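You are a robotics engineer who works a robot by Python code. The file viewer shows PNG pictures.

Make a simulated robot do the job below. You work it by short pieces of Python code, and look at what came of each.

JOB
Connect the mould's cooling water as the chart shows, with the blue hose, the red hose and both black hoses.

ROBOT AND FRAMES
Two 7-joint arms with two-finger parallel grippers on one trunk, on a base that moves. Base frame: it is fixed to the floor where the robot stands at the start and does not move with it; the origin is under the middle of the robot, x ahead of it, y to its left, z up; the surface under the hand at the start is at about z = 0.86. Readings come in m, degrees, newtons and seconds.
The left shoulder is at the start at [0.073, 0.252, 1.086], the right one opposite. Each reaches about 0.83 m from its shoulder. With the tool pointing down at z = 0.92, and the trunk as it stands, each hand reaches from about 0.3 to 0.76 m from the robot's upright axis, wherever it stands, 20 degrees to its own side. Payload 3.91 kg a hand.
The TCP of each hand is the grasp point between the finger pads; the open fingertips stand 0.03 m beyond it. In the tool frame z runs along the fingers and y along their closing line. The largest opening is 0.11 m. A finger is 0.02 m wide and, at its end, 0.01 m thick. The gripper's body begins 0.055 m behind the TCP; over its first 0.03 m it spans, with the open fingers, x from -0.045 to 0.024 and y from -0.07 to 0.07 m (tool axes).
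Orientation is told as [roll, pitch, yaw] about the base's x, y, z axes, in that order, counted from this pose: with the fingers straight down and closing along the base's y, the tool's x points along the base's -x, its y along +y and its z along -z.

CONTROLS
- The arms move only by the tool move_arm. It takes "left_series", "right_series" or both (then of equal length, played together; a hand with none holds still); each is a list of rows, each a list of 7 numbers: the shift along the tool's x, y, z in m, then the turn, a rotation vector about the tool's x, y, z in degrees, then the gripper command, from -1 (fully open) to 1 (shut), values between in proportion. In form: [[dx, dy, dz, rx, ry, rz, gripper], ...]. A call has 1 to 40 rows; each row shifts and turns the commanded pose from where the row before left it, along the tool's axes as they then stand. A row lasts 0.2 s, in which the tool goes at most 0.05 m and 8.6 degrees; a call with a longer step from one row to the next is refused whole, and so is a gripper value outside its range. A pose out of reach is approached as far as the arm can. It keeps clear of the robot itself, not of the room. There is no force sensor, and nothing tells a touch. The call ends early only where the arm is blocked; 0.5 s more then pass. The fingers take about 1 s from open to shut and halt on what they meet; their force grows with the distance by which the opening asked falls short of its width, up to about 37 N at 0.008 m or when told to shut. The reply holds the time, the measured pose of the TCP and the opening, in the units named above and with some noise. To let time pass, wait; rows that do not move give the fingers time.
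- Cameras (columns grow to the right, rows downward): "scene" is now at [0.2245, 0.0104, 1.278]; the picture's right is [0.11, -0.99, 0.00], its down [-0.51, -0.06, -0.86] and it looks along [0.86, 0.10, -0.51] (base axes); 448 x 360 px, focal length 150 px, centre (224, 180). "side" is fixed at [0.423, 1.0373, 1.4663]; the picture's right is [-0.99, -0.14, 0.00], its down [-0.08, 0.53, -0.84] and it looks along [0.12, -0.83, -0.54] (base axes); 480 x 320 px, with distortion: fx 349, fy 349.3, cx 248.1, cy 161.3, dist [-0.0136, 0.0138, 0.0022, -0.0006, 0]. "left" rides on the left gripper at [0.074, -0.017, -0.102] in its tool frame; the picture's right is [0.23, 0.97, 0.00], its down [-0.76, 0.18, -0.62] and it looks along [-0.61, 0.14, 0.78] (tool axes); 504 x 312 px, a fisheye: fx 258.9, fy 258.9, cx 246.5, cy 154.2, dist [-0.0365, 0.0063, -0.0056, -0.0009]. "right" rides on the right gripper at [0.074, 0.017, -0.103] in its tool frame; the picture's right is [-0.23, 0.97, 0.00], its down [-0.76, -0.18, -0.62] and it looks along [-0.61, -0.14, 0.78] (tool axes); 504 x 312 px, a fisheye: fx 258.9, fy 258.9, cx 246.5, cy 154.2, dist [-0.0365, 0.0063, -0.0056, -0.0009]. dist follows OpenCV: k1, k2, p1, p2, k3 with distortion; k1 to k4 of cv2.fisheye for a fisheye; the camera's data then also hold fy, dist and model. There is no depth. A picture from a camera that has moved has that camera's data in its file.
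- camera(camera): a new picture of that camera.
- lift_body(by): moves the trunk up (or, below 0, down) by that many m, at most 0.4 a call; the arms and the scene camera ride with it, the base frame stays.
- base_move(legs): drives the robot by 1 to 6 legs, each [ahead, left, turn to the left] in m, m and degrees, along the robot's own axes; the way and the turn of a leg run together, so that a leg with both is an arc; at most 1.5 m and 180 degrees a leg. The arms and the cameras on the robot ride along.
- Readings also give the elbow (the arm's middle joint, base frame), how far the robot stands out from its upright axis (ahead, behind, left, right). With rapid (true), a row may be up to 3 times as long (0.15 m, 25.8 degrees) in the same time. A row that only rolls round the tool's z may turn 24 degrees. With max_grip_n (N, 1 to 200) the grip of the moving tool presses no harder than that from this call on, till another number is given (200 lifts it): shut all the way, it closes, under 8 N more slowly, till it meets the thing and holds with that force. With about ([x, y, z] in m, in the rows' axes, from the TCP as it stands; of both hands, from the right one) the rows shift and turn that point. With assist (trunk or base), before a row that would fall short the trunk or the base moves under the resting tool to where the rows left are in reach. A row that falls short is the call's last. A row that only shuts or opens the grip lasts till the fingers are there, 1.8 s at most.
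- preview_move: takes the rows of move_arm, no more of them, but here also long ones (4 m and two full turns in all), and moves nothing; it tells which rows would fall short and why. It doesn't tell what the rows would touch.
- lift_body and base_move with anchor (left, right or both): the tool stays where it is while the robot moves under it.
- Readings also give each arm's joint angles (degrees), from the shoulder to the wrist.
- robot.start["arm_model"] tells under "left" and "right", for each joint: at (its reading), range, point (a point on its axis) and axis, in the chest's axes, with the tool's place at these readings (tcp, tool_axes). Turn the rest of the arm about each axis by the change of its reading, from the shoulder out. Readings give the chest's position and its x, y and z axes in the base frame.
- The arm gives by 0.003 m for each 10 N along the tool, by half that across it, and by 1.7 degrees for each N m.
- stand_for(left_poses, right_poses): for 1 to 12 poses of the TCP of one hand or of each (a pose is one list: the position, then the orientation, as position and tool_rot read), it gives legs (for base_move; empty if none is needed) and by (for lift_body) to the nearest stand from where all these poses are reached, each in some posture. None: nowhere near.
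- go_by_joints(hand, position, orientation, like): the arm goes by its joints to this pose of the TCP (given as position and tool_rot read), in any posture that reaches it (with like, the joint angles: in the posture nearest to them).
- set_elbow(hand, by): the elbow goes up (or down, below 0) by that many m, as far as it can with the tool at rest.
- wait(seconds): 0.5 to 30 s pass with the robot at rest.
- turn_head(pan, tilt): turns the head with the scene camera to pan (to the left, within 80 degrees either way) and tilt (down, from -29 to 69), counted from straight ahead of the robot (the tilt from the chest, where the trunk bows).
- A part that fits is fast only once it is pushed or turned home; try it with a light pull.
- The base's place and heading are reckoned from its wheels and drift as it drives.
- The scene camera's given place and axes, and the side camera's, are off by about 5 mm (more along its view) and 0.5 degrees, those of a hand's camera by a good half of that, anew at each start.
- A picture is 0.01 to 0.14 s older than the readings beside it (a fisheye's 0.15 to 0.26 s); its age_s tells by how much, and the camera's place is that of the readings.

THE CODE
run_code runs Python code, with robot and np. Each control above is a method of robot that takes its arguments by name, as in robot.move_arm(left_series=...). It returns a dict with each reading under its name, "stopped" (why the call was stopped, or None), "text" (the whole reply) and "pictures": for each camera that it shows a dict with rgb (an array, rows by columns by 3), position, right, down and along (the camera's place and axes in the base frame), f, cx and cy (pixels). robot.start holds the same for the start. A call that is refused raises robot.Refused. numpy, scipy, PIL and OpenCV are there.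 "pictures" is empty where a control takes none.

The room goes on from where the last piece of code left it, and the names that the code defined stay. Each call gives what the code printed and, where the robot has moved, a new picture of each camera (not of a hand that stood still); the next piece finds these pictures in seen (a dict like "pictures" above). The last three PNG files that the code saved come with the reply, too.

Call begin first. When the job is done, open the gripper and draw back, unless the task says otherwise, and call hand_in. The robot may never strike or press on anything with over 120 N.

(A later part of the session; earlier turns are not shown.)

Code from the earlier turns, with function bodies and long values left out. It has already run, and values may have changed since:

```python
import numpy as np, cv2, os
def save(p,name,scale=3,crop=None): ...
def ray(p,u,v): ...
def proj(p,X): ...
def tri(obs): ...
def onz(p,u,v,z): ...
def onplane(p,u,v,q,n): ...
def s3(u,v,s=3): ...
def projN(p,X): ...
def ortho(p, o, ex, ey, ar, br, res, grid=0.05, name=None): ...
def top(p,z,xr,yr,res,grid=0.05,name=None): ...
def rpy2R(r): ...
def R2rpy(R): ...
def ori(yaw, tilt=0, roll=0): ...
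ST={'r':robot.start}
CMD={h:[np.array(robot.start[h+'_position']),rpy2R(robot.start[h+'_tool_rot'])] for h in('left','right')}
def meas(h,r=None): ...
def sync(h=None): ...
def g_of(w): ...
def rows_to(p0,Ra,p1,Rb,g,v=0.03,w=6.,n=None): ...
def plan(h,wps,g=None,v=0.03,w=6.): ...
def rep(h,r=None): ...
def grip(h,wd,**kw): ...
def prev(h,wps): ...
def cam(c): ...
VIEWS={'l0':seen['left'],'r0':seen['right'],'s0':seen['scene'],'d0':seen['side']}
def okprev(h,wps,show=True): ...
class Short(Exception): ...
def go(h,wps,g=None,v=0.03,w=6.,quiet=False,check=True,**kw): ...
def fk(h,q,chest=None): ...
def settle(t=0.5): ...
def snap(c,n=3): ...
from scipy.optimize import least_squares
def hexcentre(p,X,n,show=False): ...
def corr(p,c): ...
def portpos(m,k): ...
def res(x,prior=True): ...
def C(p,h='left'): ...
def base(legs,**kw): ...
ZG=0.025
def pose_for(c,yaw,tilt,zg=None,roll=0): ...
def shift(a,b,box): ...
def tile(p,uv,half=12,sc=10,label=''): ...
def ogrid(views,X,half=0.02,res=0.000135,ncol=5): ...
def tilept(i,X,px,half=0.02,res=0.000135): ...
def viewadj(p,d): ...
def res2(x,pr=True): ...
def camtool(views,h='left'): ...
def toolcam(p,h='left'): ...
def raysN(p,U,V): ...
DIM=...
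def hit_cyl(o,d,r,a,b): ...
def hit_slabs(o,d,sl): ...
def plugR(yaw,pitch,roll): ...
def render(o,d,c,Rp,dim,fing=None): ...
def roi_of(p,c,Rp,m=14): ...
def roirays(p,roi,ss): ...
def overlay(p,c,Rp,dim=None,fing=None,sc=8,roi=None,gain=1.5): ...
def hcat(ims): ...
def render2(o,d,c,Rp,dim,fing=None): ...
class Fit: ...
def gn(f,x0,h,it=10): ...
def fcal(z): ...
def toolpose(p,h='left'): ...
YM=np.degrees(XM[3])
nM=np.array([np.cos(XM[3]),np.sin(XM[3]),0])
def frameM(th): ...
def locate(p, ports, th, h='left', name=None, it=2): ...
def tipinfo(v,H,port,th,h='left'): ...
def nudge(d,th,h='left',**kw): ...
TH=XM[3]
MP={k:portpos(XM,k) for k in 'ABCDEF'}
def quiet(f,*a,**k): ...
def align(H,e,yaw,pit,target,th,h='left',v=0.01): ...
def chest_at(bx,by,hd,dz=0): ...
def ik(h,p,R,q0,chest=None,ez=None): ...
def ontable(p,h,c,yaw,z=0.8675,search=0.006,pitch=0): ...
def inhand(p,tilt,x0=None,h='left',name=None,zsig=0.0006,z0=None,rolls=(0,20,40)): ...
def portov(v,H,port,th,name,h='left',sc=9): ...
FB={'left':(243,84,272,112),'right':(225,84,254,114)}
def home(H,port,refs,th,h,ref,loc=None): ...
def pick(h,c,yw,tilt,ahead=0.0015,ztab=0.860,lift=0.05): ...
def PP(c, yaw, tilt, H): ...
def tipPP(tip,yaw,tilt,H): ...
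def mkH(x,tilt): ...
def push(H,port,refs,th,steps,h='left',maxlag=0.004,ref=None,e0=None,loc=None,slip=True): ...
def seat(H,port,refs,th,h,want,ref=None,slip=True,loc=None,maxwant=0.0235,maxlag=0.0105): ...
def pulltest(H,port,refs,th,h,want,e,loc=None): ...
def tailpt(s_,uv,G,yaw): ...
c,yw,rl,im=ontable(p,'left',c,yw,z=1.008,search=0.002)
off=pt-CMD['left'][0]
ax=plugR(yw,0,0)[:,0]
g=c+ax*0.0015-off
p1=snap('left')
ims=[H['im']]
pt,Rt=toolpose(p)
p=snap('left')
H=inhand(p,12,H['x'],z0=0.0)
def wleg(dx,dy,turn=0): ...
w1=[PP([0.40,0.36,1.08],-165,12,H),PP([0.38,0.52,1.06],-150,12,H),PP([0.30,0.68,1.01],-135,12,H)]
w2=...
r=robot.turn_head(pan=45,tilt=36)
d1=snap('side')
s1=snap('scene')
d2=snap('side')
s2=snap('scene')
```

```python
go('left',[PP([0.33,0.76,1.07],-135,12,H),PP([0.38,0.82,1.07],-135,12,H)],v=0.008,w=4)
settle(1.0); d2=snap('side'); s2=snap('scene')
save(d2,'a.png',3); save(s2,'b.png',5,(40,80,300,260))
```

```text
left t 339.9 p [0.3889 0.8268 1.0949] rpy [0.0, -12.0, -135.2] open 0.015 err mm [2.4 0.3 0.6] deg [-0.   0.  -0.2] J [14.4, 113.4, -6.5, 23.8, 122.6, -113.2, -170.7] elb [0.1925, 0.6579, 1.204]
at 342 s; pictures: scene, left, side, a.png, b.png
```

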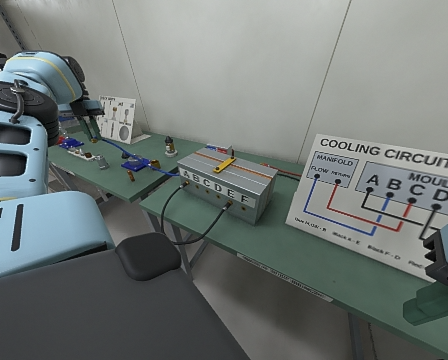

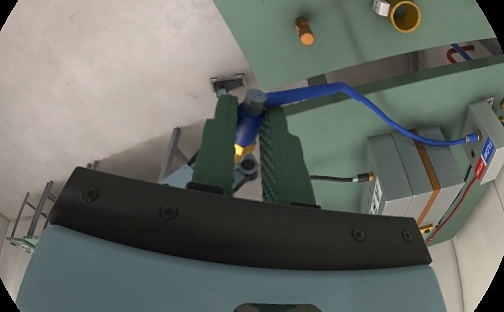

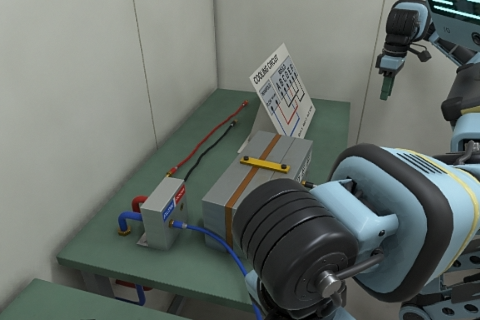

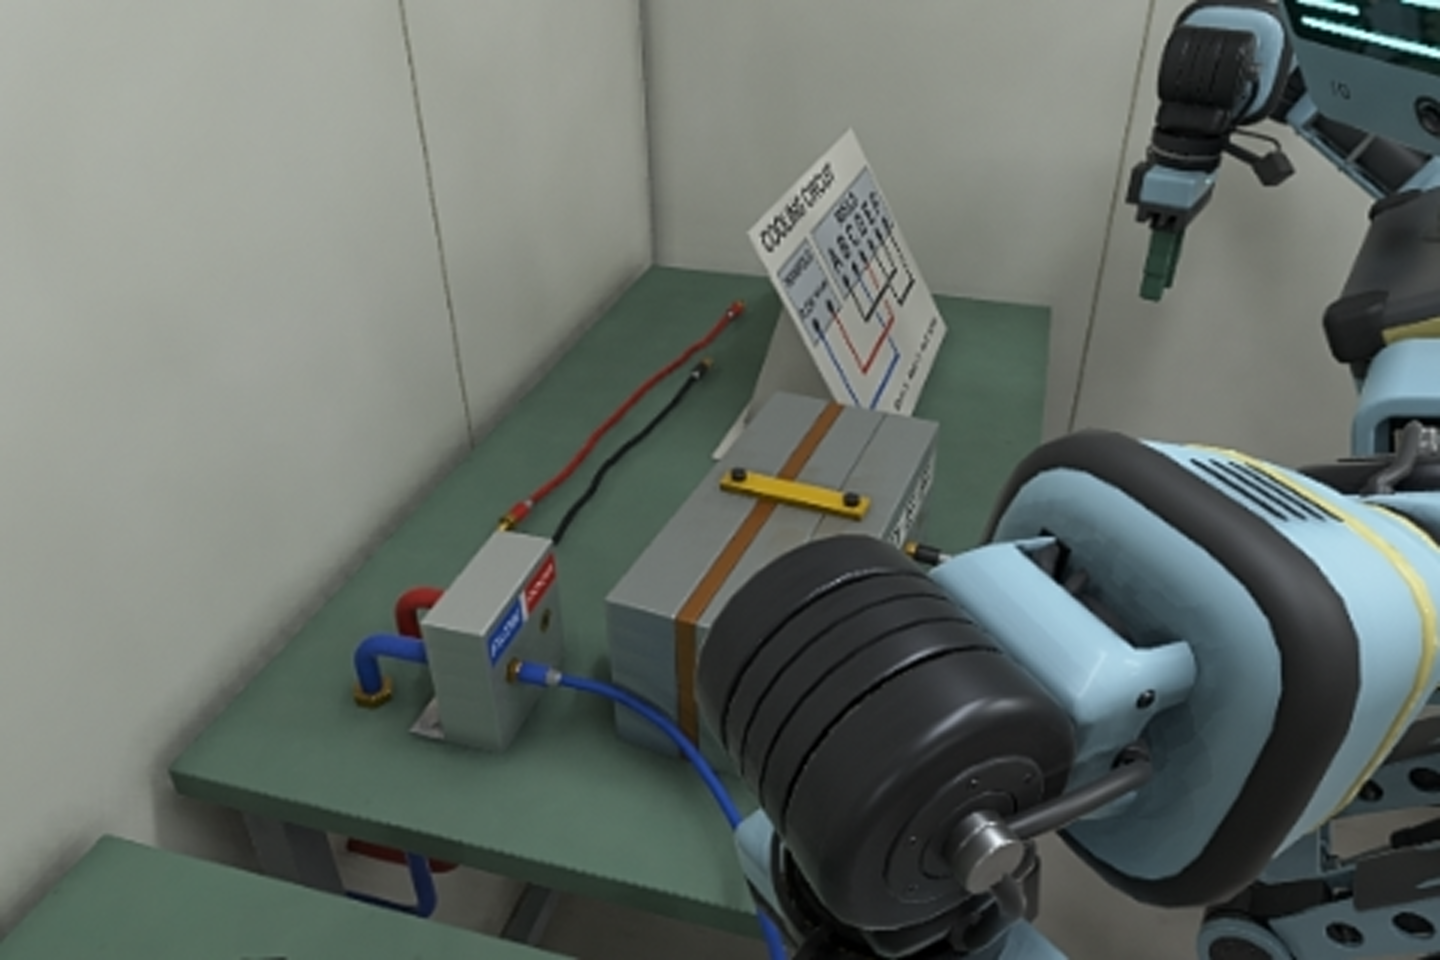

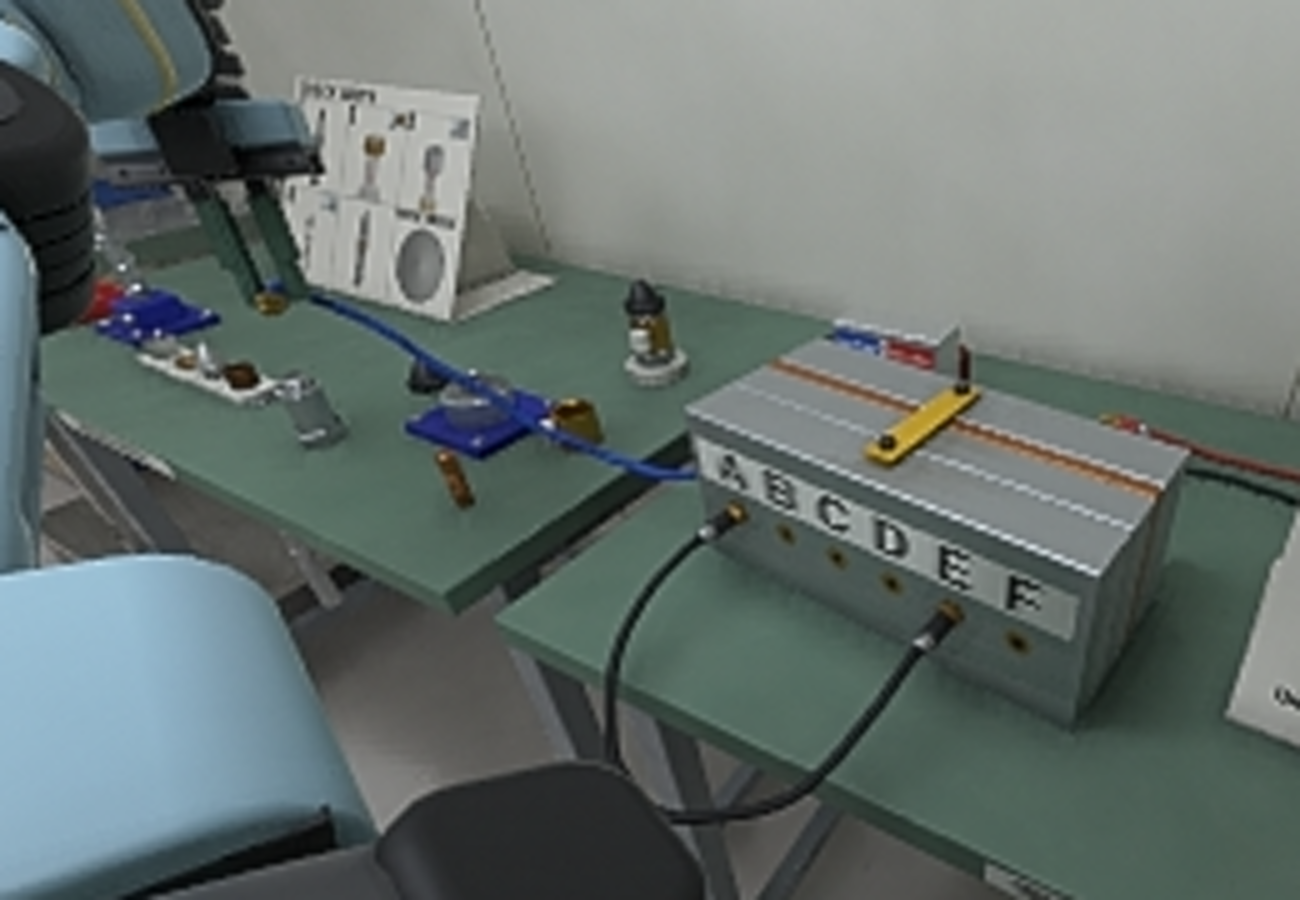

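```python
go('left',[PP([0.29,0.73,1.04],-125,12,H),PP([0.235,0.60,1.0],-105,12,H)],v=0.012,w=4)
d1=snap('side')
go('left',[PP([0.25,0.52,0.98],-75,12,H),PP([0.29,0.47,0.97],-40,12,H),PP([0.335,0.455,0.96],YM,12,H)],v=0.008,w=4)
d2=snap('side'); p=snap('left')
save(np.hstack([d1['rgb'][100:320,100:400],d2['rgb'][100:320,100:400]]),'a.png',2.6); save(p,'b.png',3)
```

```text
left t 347.3 p [0.2383 0.611  1.0241] rpy [0.3, -12.0, -105.3] open 0.015 err mm [ 1.   2.1 -0.2] deg [-0.1 -0.3 -0.2] J [86.6, 136.9, -56.8, 121.9, 126.8, -83.9, -90.7] elb [-0.0571, 0.7049, 1.2284]  
left t 353.5 p [0.3266 0.4566 0.9848] rpy [-0.1, -11.9, -14.5] open 0.015 err mm [ 0.5 -0.6  0.5] deg [-0.1  0.1 -0.2] J [46.5, 131.2, -23.3, 134.6, 110.9, -52.4, 37.6] elb [0.0824, 0.655, 1.3016]
at 355 s; pictures: scene, left, side, a.png, b.png
```

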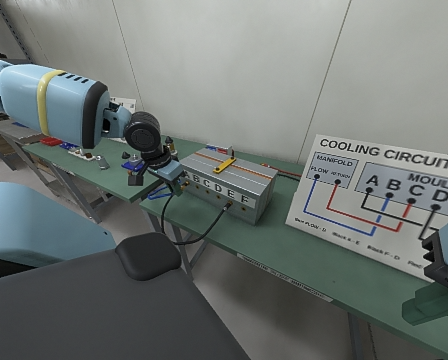

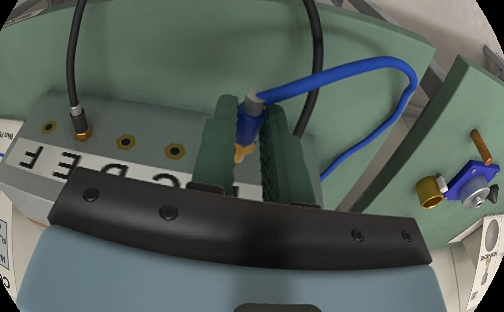

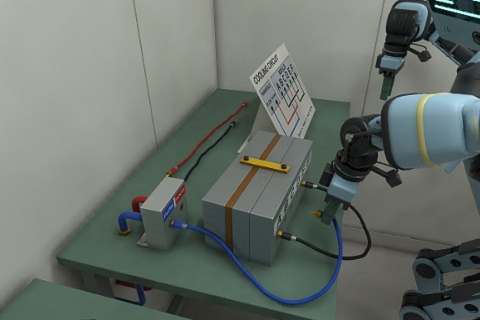

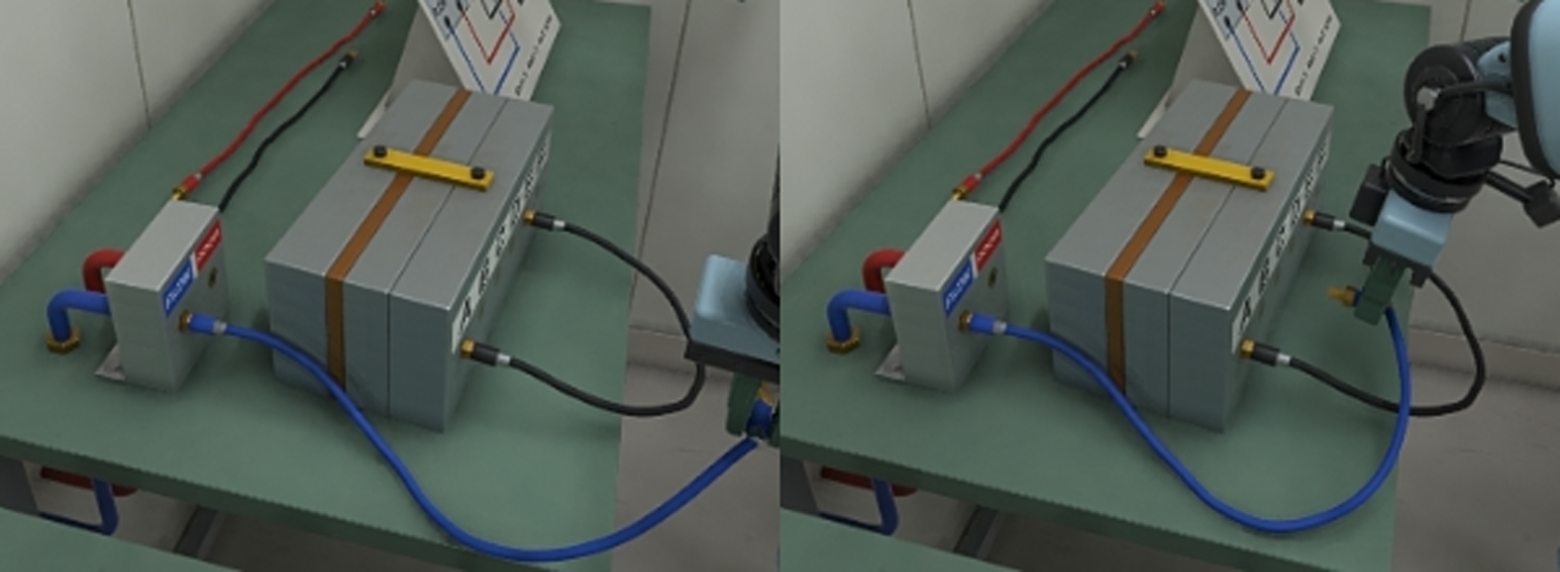

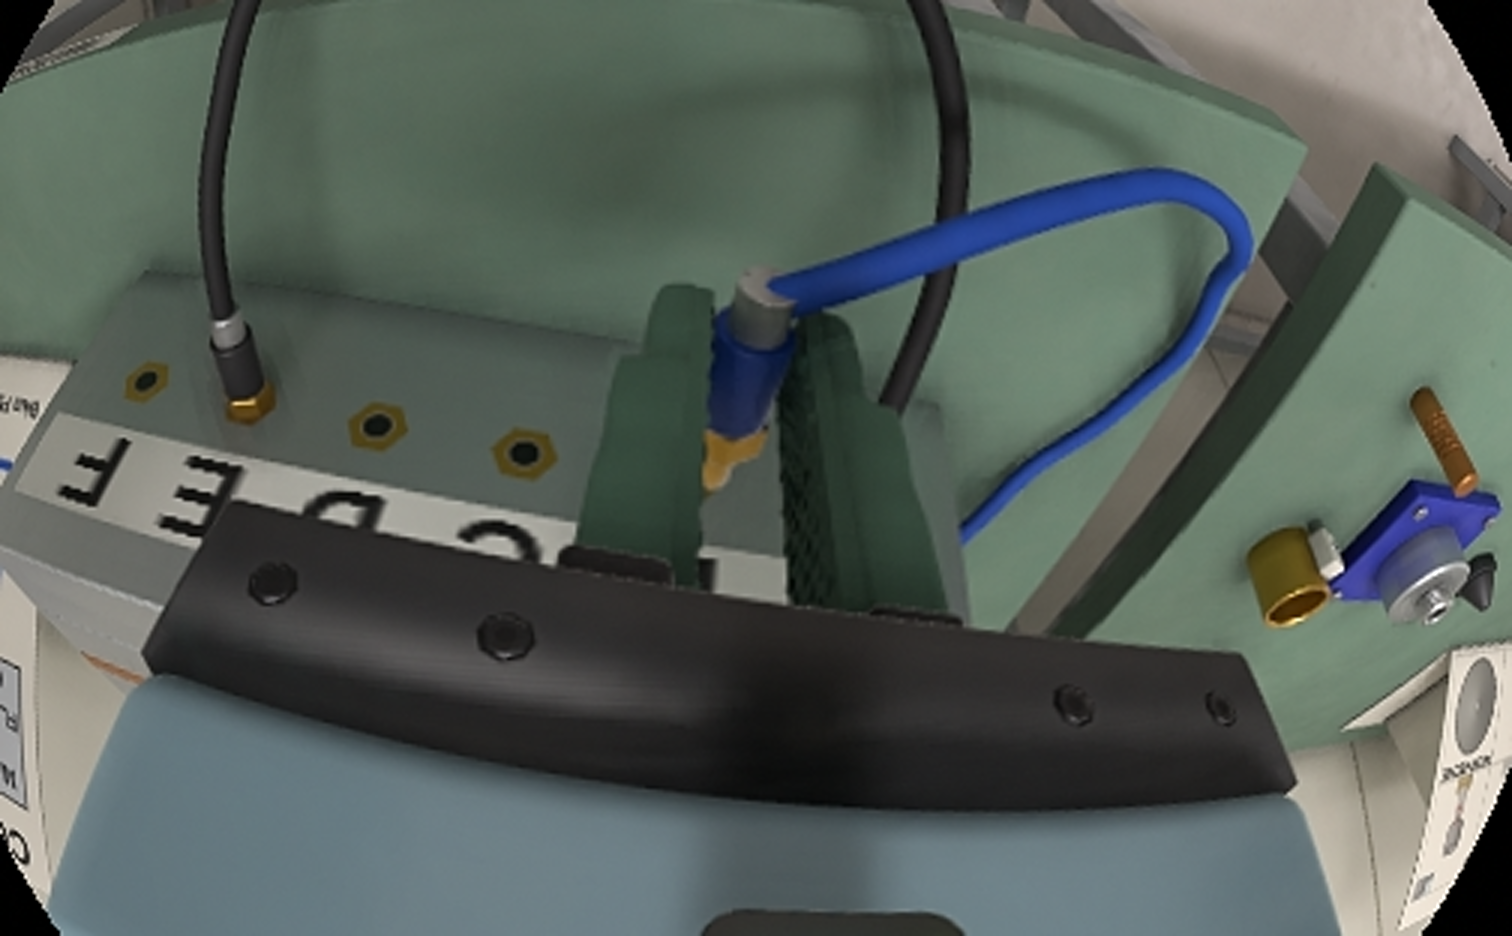

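```python
def locate(p,ports,th,h='left',name=None,it=2,sp=0.003,sr=0.15):
    q=C(p,h); n=frameM(th)[:,0]; d=np.zeros(6)
    for k in range(it):
        v=viewadj(q,d); ob=[]; tiles=[]
        for X in ports:
            uv,ar,im=hexcentre(v,X,n); tiles.append(im); ob.append((X,uv,ar))
        good=[o for o in ob if 270<o[2]<350]
        if len(good)<len(ob) and k==it-1: print('  dropped',[round(o[2]) for o in ob])
        f=lambda d:np.r_[np.concatenate([(proj(viewadj(q,d),X)-uv)/0.15 for X,uv,ar in good]),d[:3]/np.array([sp,sp,0.001]),d[3:]/np.radians([0.12,0.12,sr])]
        s=least_squares(f,d,x_scale=0.001); d=s.x
    print('  loc shift mm',np.round(d[:3]*1000,2),'deg',np.round(np.degrees(d[3:]),2),'res px',np.round(s.fun[:2*len(good)]*0.15,2),'areas',[round(o[2]) for o in ob])
    if name: save(np.hstack(tiles),name,1.5)
    return viewadj(q,d)
DIM['rho']=0.0005; FING=0.0165
H=inhand(p,12,H['x'],z0=0.0,name='b.png'); DIM['rho']=0.004
refs=[MP[k] for k in 'CDF']
v=locate(p,refs,TH,it=3,sr=0.5); e,y,pi=tipinfo(v,H,MP['B'],TH)
align(H,e,y,pi,[-0.02,0,0.01],TH)
p=snap('left'); v=locate(p,refs,TH,it=3,sr=0.5); e,y,pi=tipinfo(v,H,MP['B'],TH)
align(H,e,y,pi,[-0.006,0,-0.0007],TH,v=0.005)
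p=snap('left'); VIEWS['pb']=p; v=locate(p,refs,TH,it=3,sr=0.5); e,y,pi=tipinfo(v,H,MP['B'],TH); rep('left')
portov(v,H,MP['B'],TH,'a.png')
```

```text
inhand mm [ 3.86  0.15 -0.2 ] yaw,pitch,roll [-0.4  0.6 53. ] cost 6029 tip px [235.5759 158.181 ]
  loc shift mm [-0.57  0.46  0.01] deg [-0.03  0.01  0.03] res px [-0.04 -0.01  0.07 -0.   -0.04  0.01] areas [308, 311, 323]
  tip in/left/up mm [-54.48   1.14  39.52] yaw -0.7 pitch 0.6
  loc shift mm [-1.08 -0.05  0.6 ] deg [-0.04 -0.01 -0.05] res px [ 0.02 -0.01 -0.02  0.02 -0.01 -0.  ] areas [306, 307, 321]
  tip in/left/up mm [-19.7    0.6   10.01] yaw 0.3 pitch 0.5
  loc shift mm [-0.51 -0.03  0.68] deg [-0.04 -0.01 -0.05] res px [ 0.01 -0.03 -0.01  0.05 -0.02 -0.01] areas [306, 305, 325]
  tip in/left/up mm [-6.6  -0.1  -0.88] yaw -0.2 pitch -0.3
left t 358.1 p [0.3733 0.443  0.9447] rpy [-0.1, -11.0, -14.2] open 0.015 err mm [ 0.5 -0.2 -0.2] deg [-0.1 -0.1 -0.3] J [30.0, 125.9, -14.1, 126.9, 105.2, -50.3, 41.6] elb [0.1454, 0.6433, 1.2774]
at 358 s; pictures: scene, left, side, b.png, a.png
```

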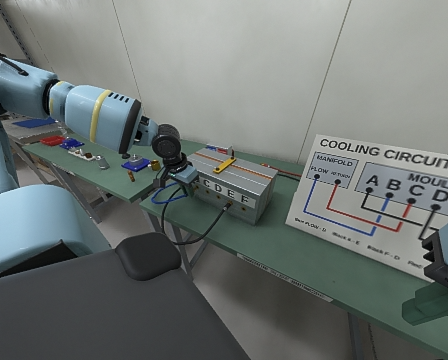

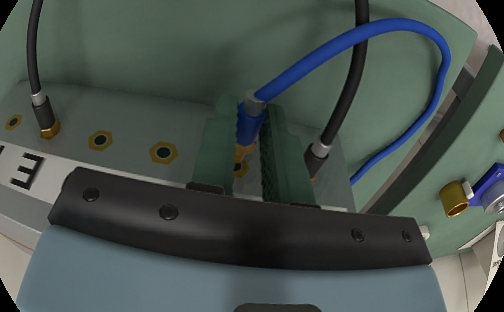

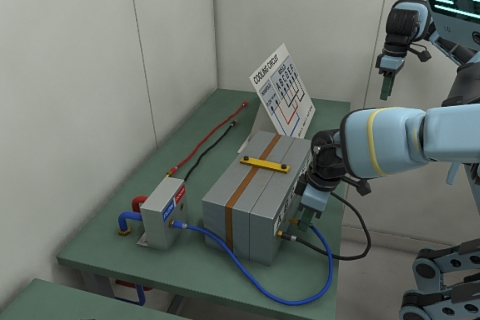

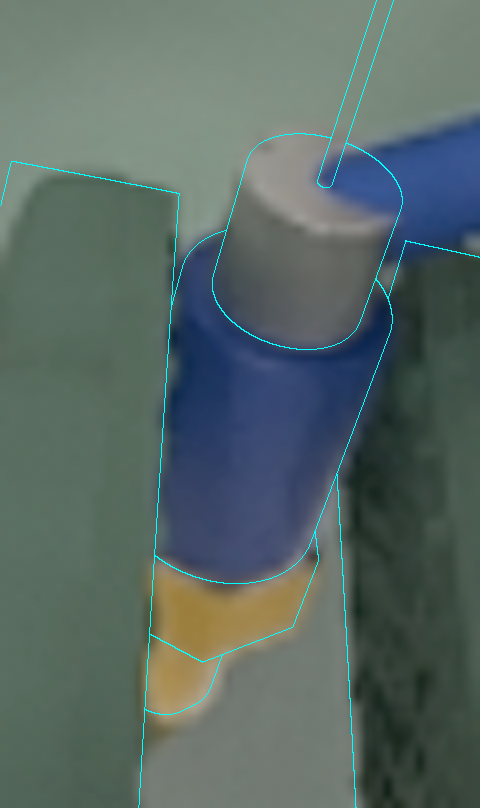

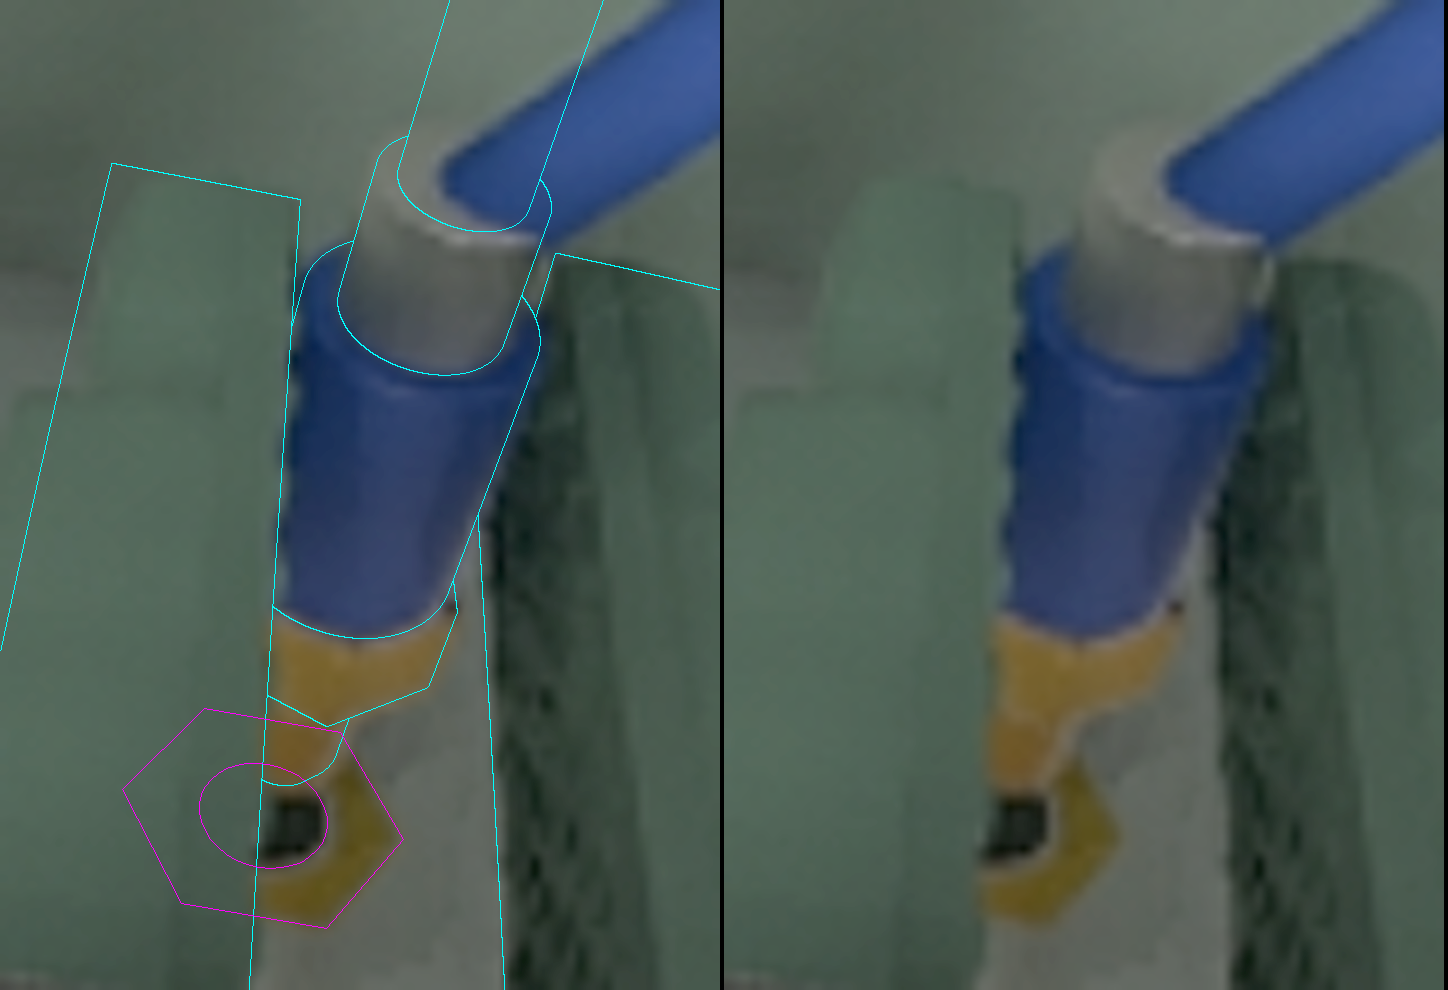

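```python
FB['left']=(240,98,266,124)
nudge([0.003,0,-0.0005],TH,quiet=True,v=0.003)
p,v,want,e,ok=push(H,MP['B'],refs,TH,[0.002]*5,'left',0.0025,VIEWS['pb'])
if ok: p,v,want,e=seat(H,MP['B'],refs,TH,'left',want,VIEWS['pb'])
portov(v,H,MP['B'],TH,'a.png')
```

```text
start [-3.33 -0.22 -0.92] -0.2 -0.3
want -1.3 seen [-1.52  0.02 -0.72] yaw -0.1 pit -0.2 slip px [-0.13  0.03] read err [ 1.7  0.1 -0.1] open 0.015
want 0.7 seen [ 0.99  0.34 -1.09] yaw -0.2 pit -0.2 slip px [-0.2   0.08] read err [1.1 0.3 0. ] open 0.015
want 2.7 seen [ 3.02  0.68 -0.99] yaw -0.2 pit -0.2 slip px [-0.18  0.08] read err [ 2.3  0.2 -0.7] open 0.015
want 4.7 seen [ 4.99  0.24 -1.82] yaw -0.2 pit -0.4 slip px [-0.25  0.03] read err [ 0.3  0.2 -1. ] open 0.015
want 6.7 seen [ 5.78  0.23 -1.7 ] yaw -0.2 pit -0.6 slip px [-0.23  0.03] read err [-0.1  0.9 -0.5] open 0.015
want 8.7 seen [ 6.92  0.17 -1.87] yaw -0.1 pit -0.7 slip px [-0.26  0.03] read err [ 0.1 -0.4  0.3] open 0.015
want 10.7 seen [ 8.87  0.26 -1.71] yaw -0.2 pit -0.7 slip px [-0.32  0.1 ] read err [-0.6  0.2  0.4] open 0.015
want 12.7 seen [ 9.69  0.33 -1.6 ] yaw -0.1 pit -0.9 slip px [-0.24  0.08] read err [-0.5  0.6 -0.2] open 0.015
want 14.7 seen [10.66  0.28 -1.74] yaw -0.1 pit -1.0 slip px [-0.31  0.1 ] read err [-1.9  0.8  0. ] open 0.015
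want 16.7 seen [11.08  0.38 -1.54] yaw -0.0 pit -1.0 slip px [-0.24  0.09] read err [-3.9  0.4 -1.1] open 0.015
want 17.9 seen [11.75  0.35 -1.7 ] yaw -0.1 pit -1.2 slip px [-0.26  0.09] read err [-4.8 -0.1  0.5] open 0.015
want 19.1 seen [11.96  0.3  -1.75] yaw -0.1 pit -1.3 slip px [-0.24  0.07] read err [-5.8 -0.2  0.6] open 0.015
want 20.3 seen [14.88  0.59 -1.3 ] yaw -0.1 pit -1.0 slip px [-0.26  0.08] read err [-2.2  0.9  0.2] open 0.015
want 21.5 seen [14.98  0.61 -1.23] yaw -0.1 pit -1.2 slip px [-0.23  0.07] read err [-3.1  1.   0.3] open 0.015
at stop
at 377 s; pictures: scene, left, side, a.png
```

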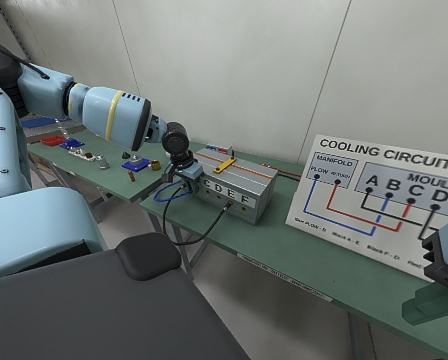

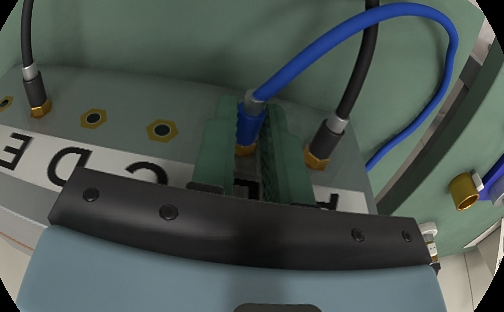

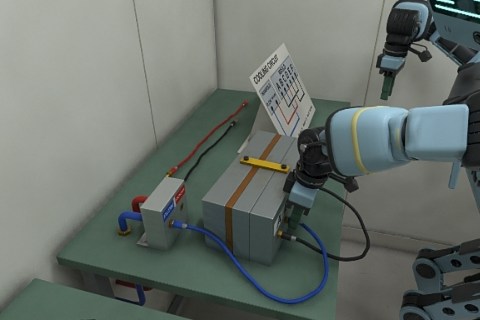

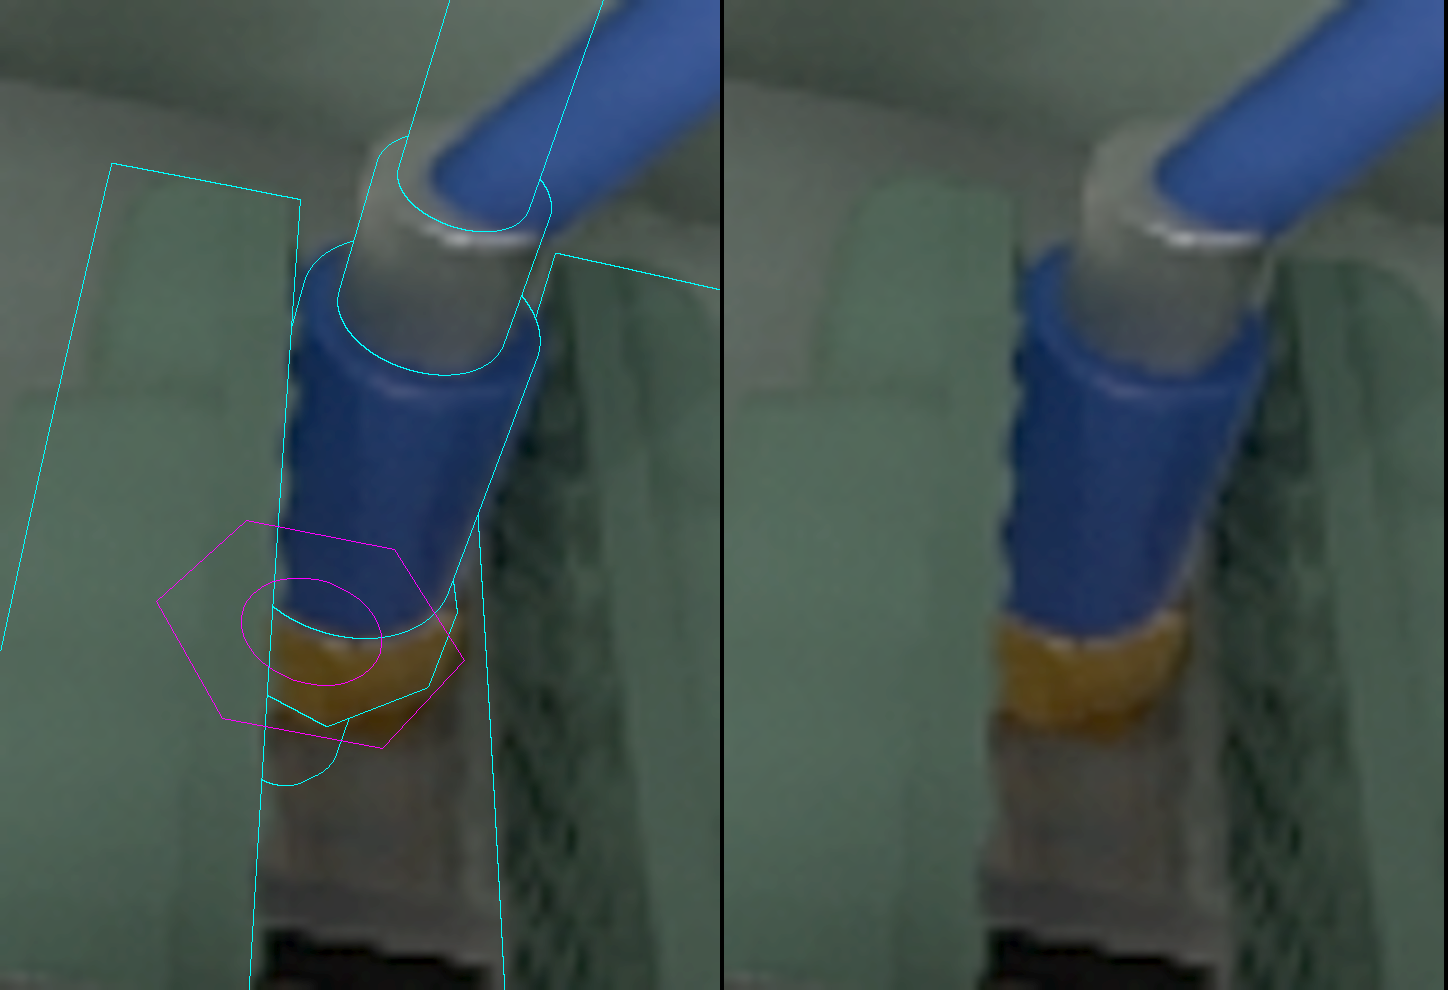

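```python
if pulltest(H,MP['B'],refs,TH,'left',want,e):
    grip('left',0.028)
    nudge([-0.002,0,0.04],TH,v=0.012,quiet=True); p=snap('left'); save(p,'a.png',3)
    nudge([-0.03,0,0.08],TH,v=0.02)
```

```text
start [14.93  0.64 -1.15] -0.1 -1.2
want 22.7 seen [14.9   0.66 -1.18] yaw -0.1 pit -1.2 slip px [ 0.01 -0.01] read err [-4.3  0.9  0.3] open 0.015
want 15.0 seen [15.28  0.52 -1.31] yaw -0.2 pit -0.4 slip px [-0.04  0.01] read err [ 3.1  1.1 -0.1] open 0.015
want 13.5 seen [15.16  0.58 -1.17] yaw -0.2 pit -0.2 slip px [-0.1   0.02] read err [ 5.   1.3 -0.1] open 0.015
want 12.3 seen [15.38  0.49 -1.35] yaw -0.1 pit -0.0 slip px [-0.1   0.03] read err [ 6.1  1.2 -0.1] open 0.015
HELD
left t 383.5 p [0.3942 0.4372 0.9432] rpy [0.1, -11.2, -14.0] open 0.0284 err mm [ 1.  -0.8 -1.2] deg [ 0.  -0.3 -0. ] J [25.0, 124.8, -9.2, 122.6, 105.9, -51.5, 40.5] elb [0.1618, 0.6391, 1.2726]  
left t 386.8 p [0.3647 0.4465 1.0648] rpy [0.0, -11.2, -14.0] open 0.0284 err mm [2.5 0.6 0.4] deg [-0.1 -0.3 -0.1] J [43.9, 130.1, -8.3, 121.3, 121.8, -67.5, 31.7] elb [0.0949, 0.6496, 1.3025]
at 387 s; pictures: scene, left, side, a.png
```

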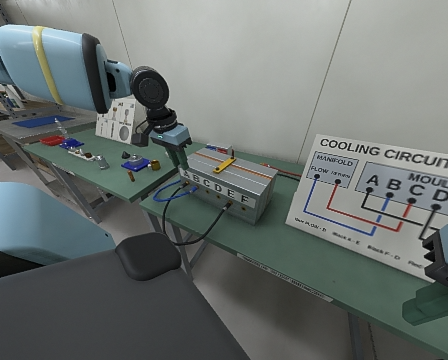

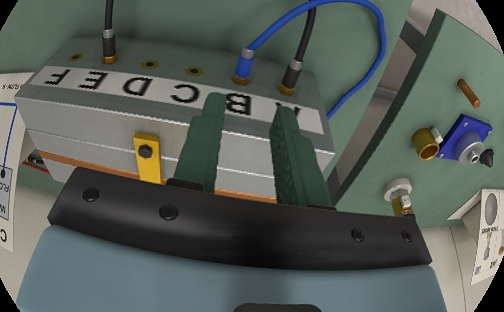

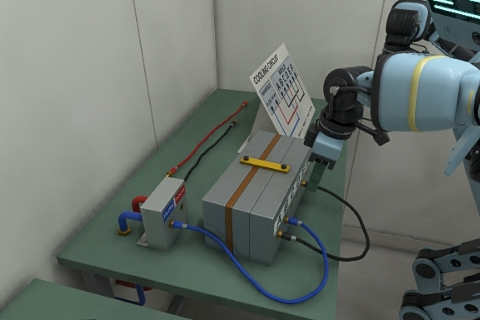

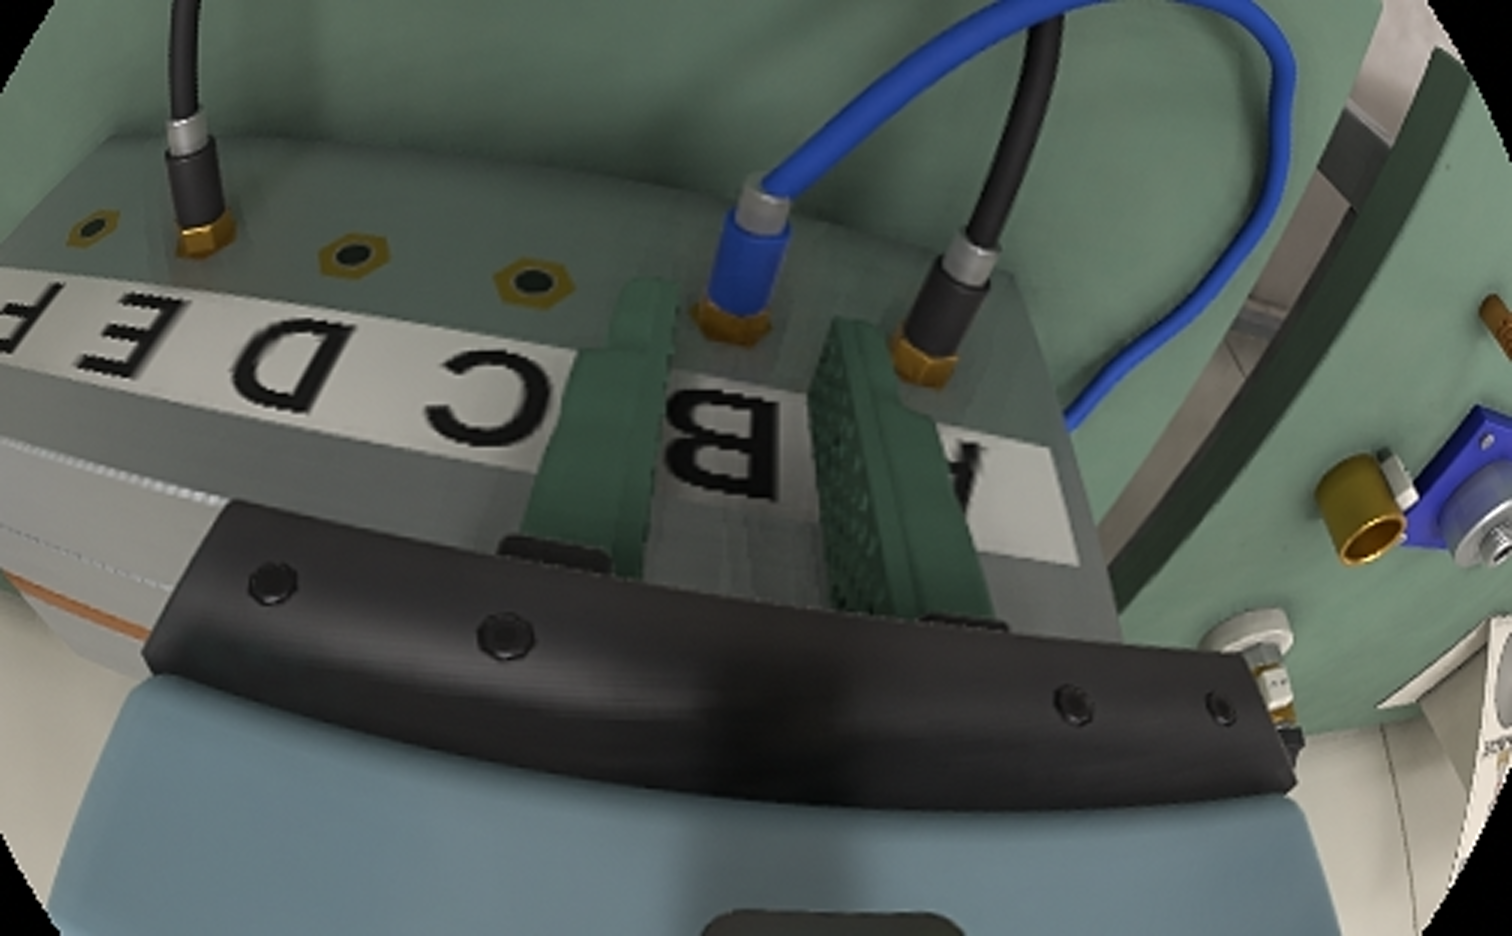

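```python
FING=0.0156; FB['left']=(243,84,272,112)
go('left',[([0.365,0.446,1.12],ori(-14,5))],g=g_of(0.04))
base([wleg(0.175,-0.04)])
c=onz(C(VIEWS['tail']),*s3(1045,18),0.8675); print(c)
c=np.array([0.7415,0.329,0.8675])
wps=[([0.66,0.36,1.10],ori(35,8)),pose_for(c+[0,0,0.17],75,12),pose_for(c+[0,0,0.06],75,12)]
print(okprev('left',wps+[pose_for(c,75,12)]))
go('left',wps)
p=snap('left'); c,yw,rl,im=ontable(p,'left',c,75,search=0.008); save(im,'a.png',1)
```

```text
left t 387.7 p [0.3678 0.4455 1.1198] rpy [0.0, -5.4, -14.0] open 0.0405 err mm [ 2.8 -0.5 -0.2] deg [-0.1 -0.4  0. ] J [39.5, 130.9, 1.6, 111.0, 129.5, -81.4, 27.9] elb [0.1036, 0.6383, 1.3071]  
base [0.0016, 0.1688, -24.5] chest [0.0538, 0.1466, 1.0996] L [0.5388, 0.4064, 1.1202] R [0.3164, -0.0618, 1.0808] [0.1578, -0.3273, 1.2245]
[0.7406 0.3246 0.8675]
True
left t 394.5 p [0.7402 0.3233 0.9527] rpy [0.3, -12.1, 75.0] open 0.0405 err mm [ 0.  -0.7  0.7] deg [0.2 0.3 0.1] J [-30.5, 138.7, 43.6, 67.8, 109.5, -81.1, 115.7] elb [0.4794, 0.4529, 1.1979]  
plug on table [0.7403 0.3323 0.8675] yaw 78.4 roll 1 cost 1551
at 395 s; pictures: scene, right, left, side, a.png
```

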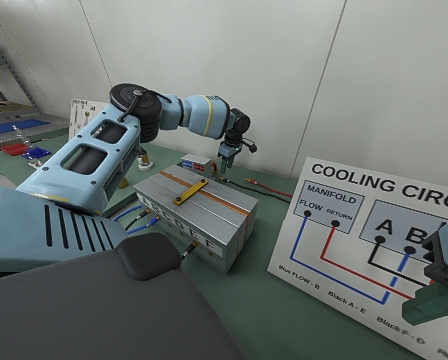

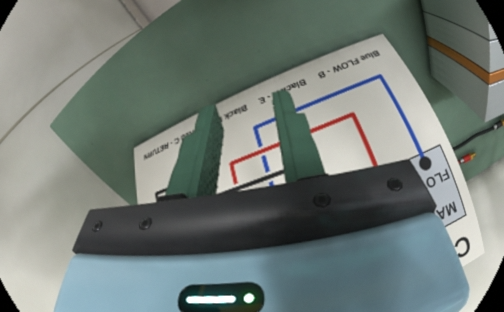

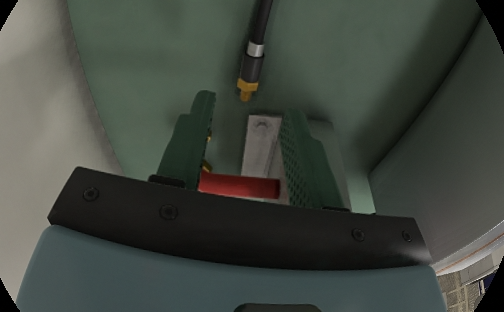

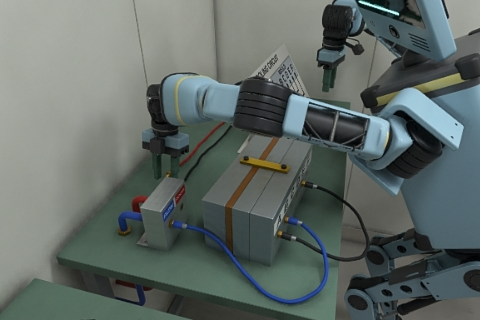

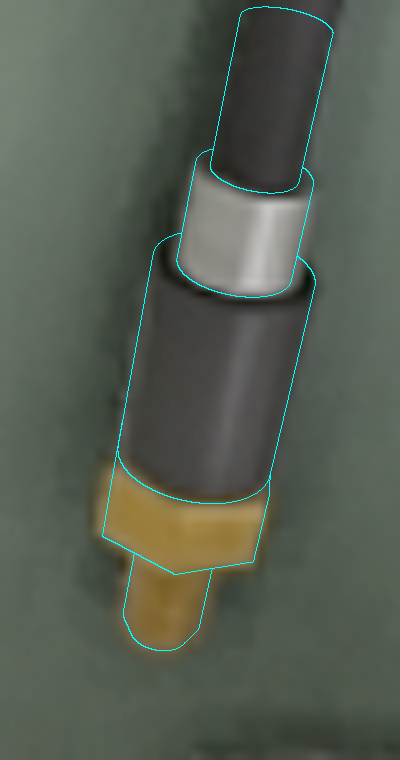

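```python
print(DIM, FB, FING)
ps=snap('scene'); pd=snap('side'); pl=snap('left')
save(ps,'a.png',2); save(pd,'b.png',2); save(pl,'c.png',2)
```

```text
{'f0': -0.021, 's0': -0.0108, 'h0': 0.011, 'h1': 0.019, 'n1': 0.0312, 'n2': 0.0332, 'rf': 0.0053, 'rs': 0.0075, 'rh': 0.0075, 'rn': 0.004, 'rt': 0.003, 'rho': 0.004} {'left': (243, 84, 272, 112), 'right': (225, 84, 254, 114)} 0.0156
at 396 s; pictures: scene, side, a.png, b.png, c.png
```

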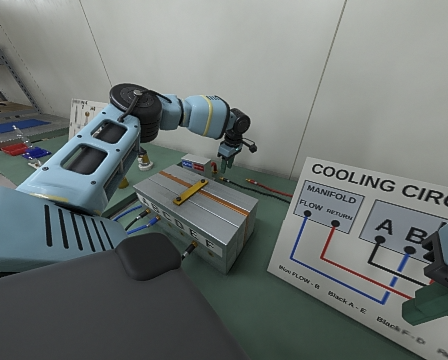

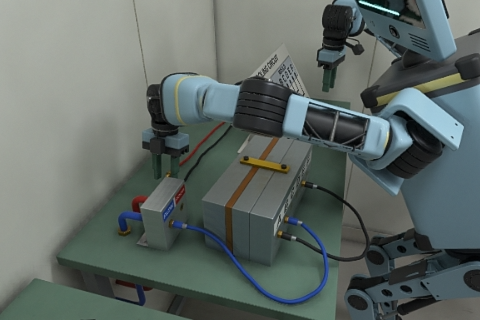

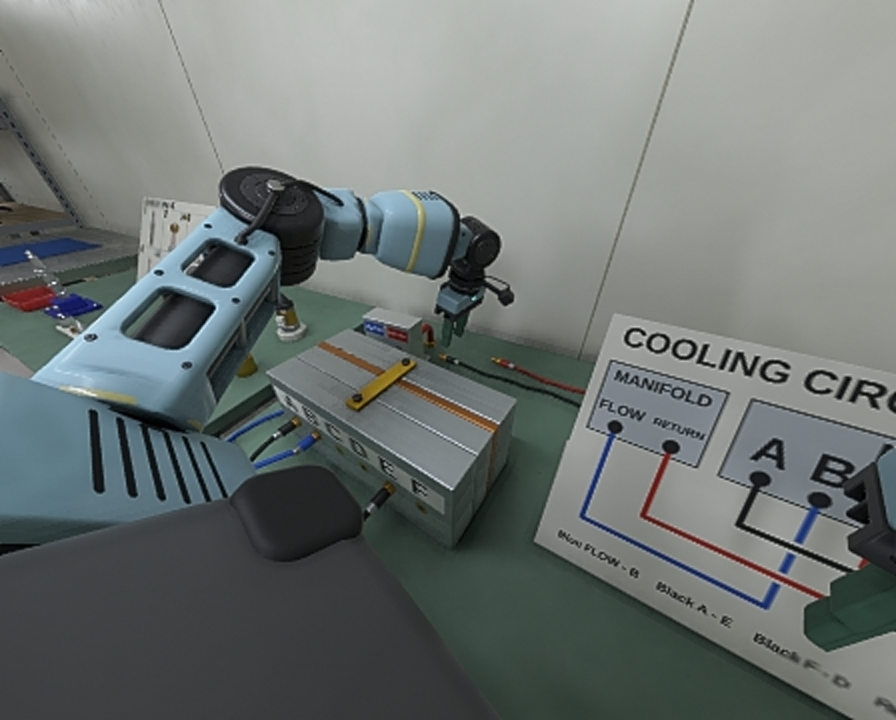

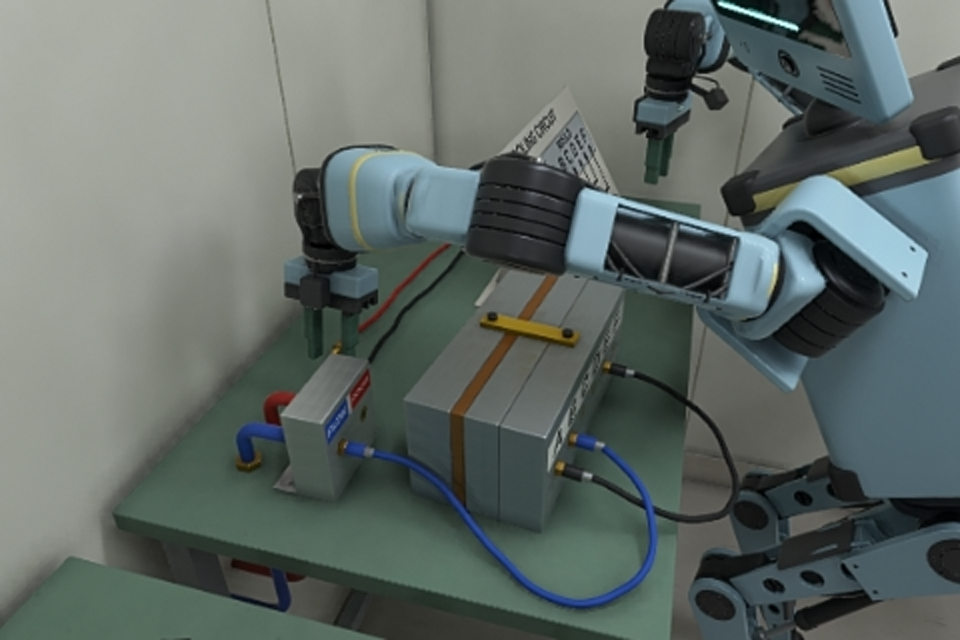

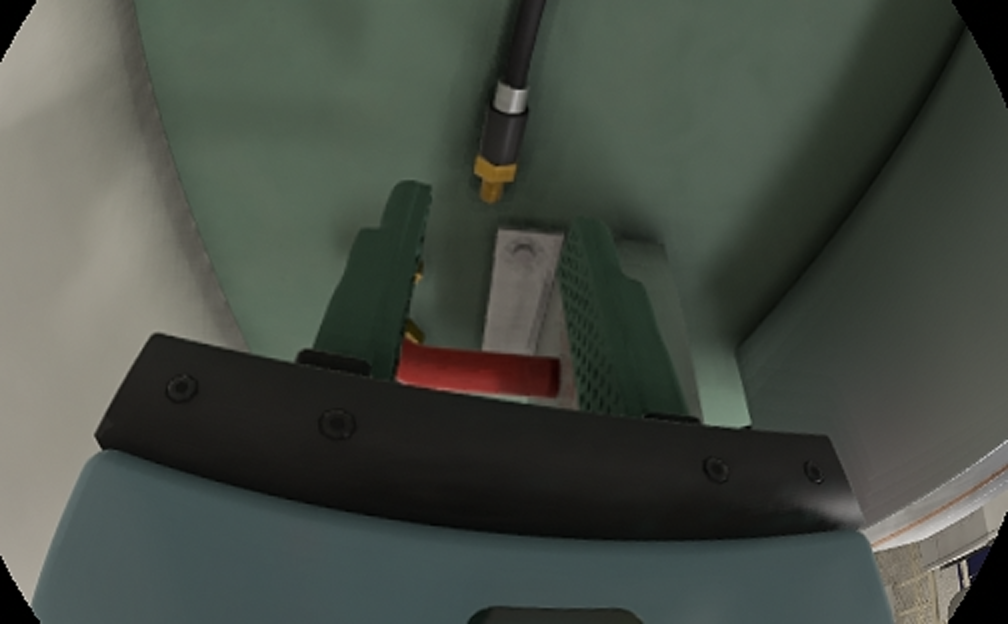

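```python
print(c,yw,ZG)
H=pick('left',c,yw,12)
```

```text
[0.7403 0.3323 0.8675] 78.35047659398754 0.025
plug on table [0.7398 0.3329 0.8675] yaw 78.2 roll 6 cost 1493
tool by cam - cmd [-1.2653  2.3106 -0.0856]
left t 400.3 p [0.7404 0.3271 0.8928] rpy [0.2, -12.0, 78.0] open 0.0142 err mm [0.1 0.2 1.1] deg [ 0.   0.2 -0.2] J [-36.2, 138.7, 42.3, 68.0, 108.7, -75.1, 119.9] elb [0.4898, 0.4507, 1.1735]  
inhand mm [-2.85 -0.18  0.23] yaw,pitch,roll [ 0.6 -0.3  5.3] cost 1270 tip px [237.8848 151.9582]
left t 402.2 p [0.7417 0.3266 0.9415] rpy [0.1, -12.0, 78.0] open 0.0142 err mm [ 1.4 -0.3 -0.2] deg [ 0.   0.1 -0.2] J [-31.6, 138.9, 42.8, 67.2, 110.1, -80.2, 118.2] elb [0.4815, 0.4522, 1.1941]  
inhand mm [-2.82 -0.17  0.11] yaw,pitch,roll [ 0.2 -0.2  7.3] cost 2000 tip px [237.6174 151.8586]
at 403 s; pictures: scene, left, side, a.png
```

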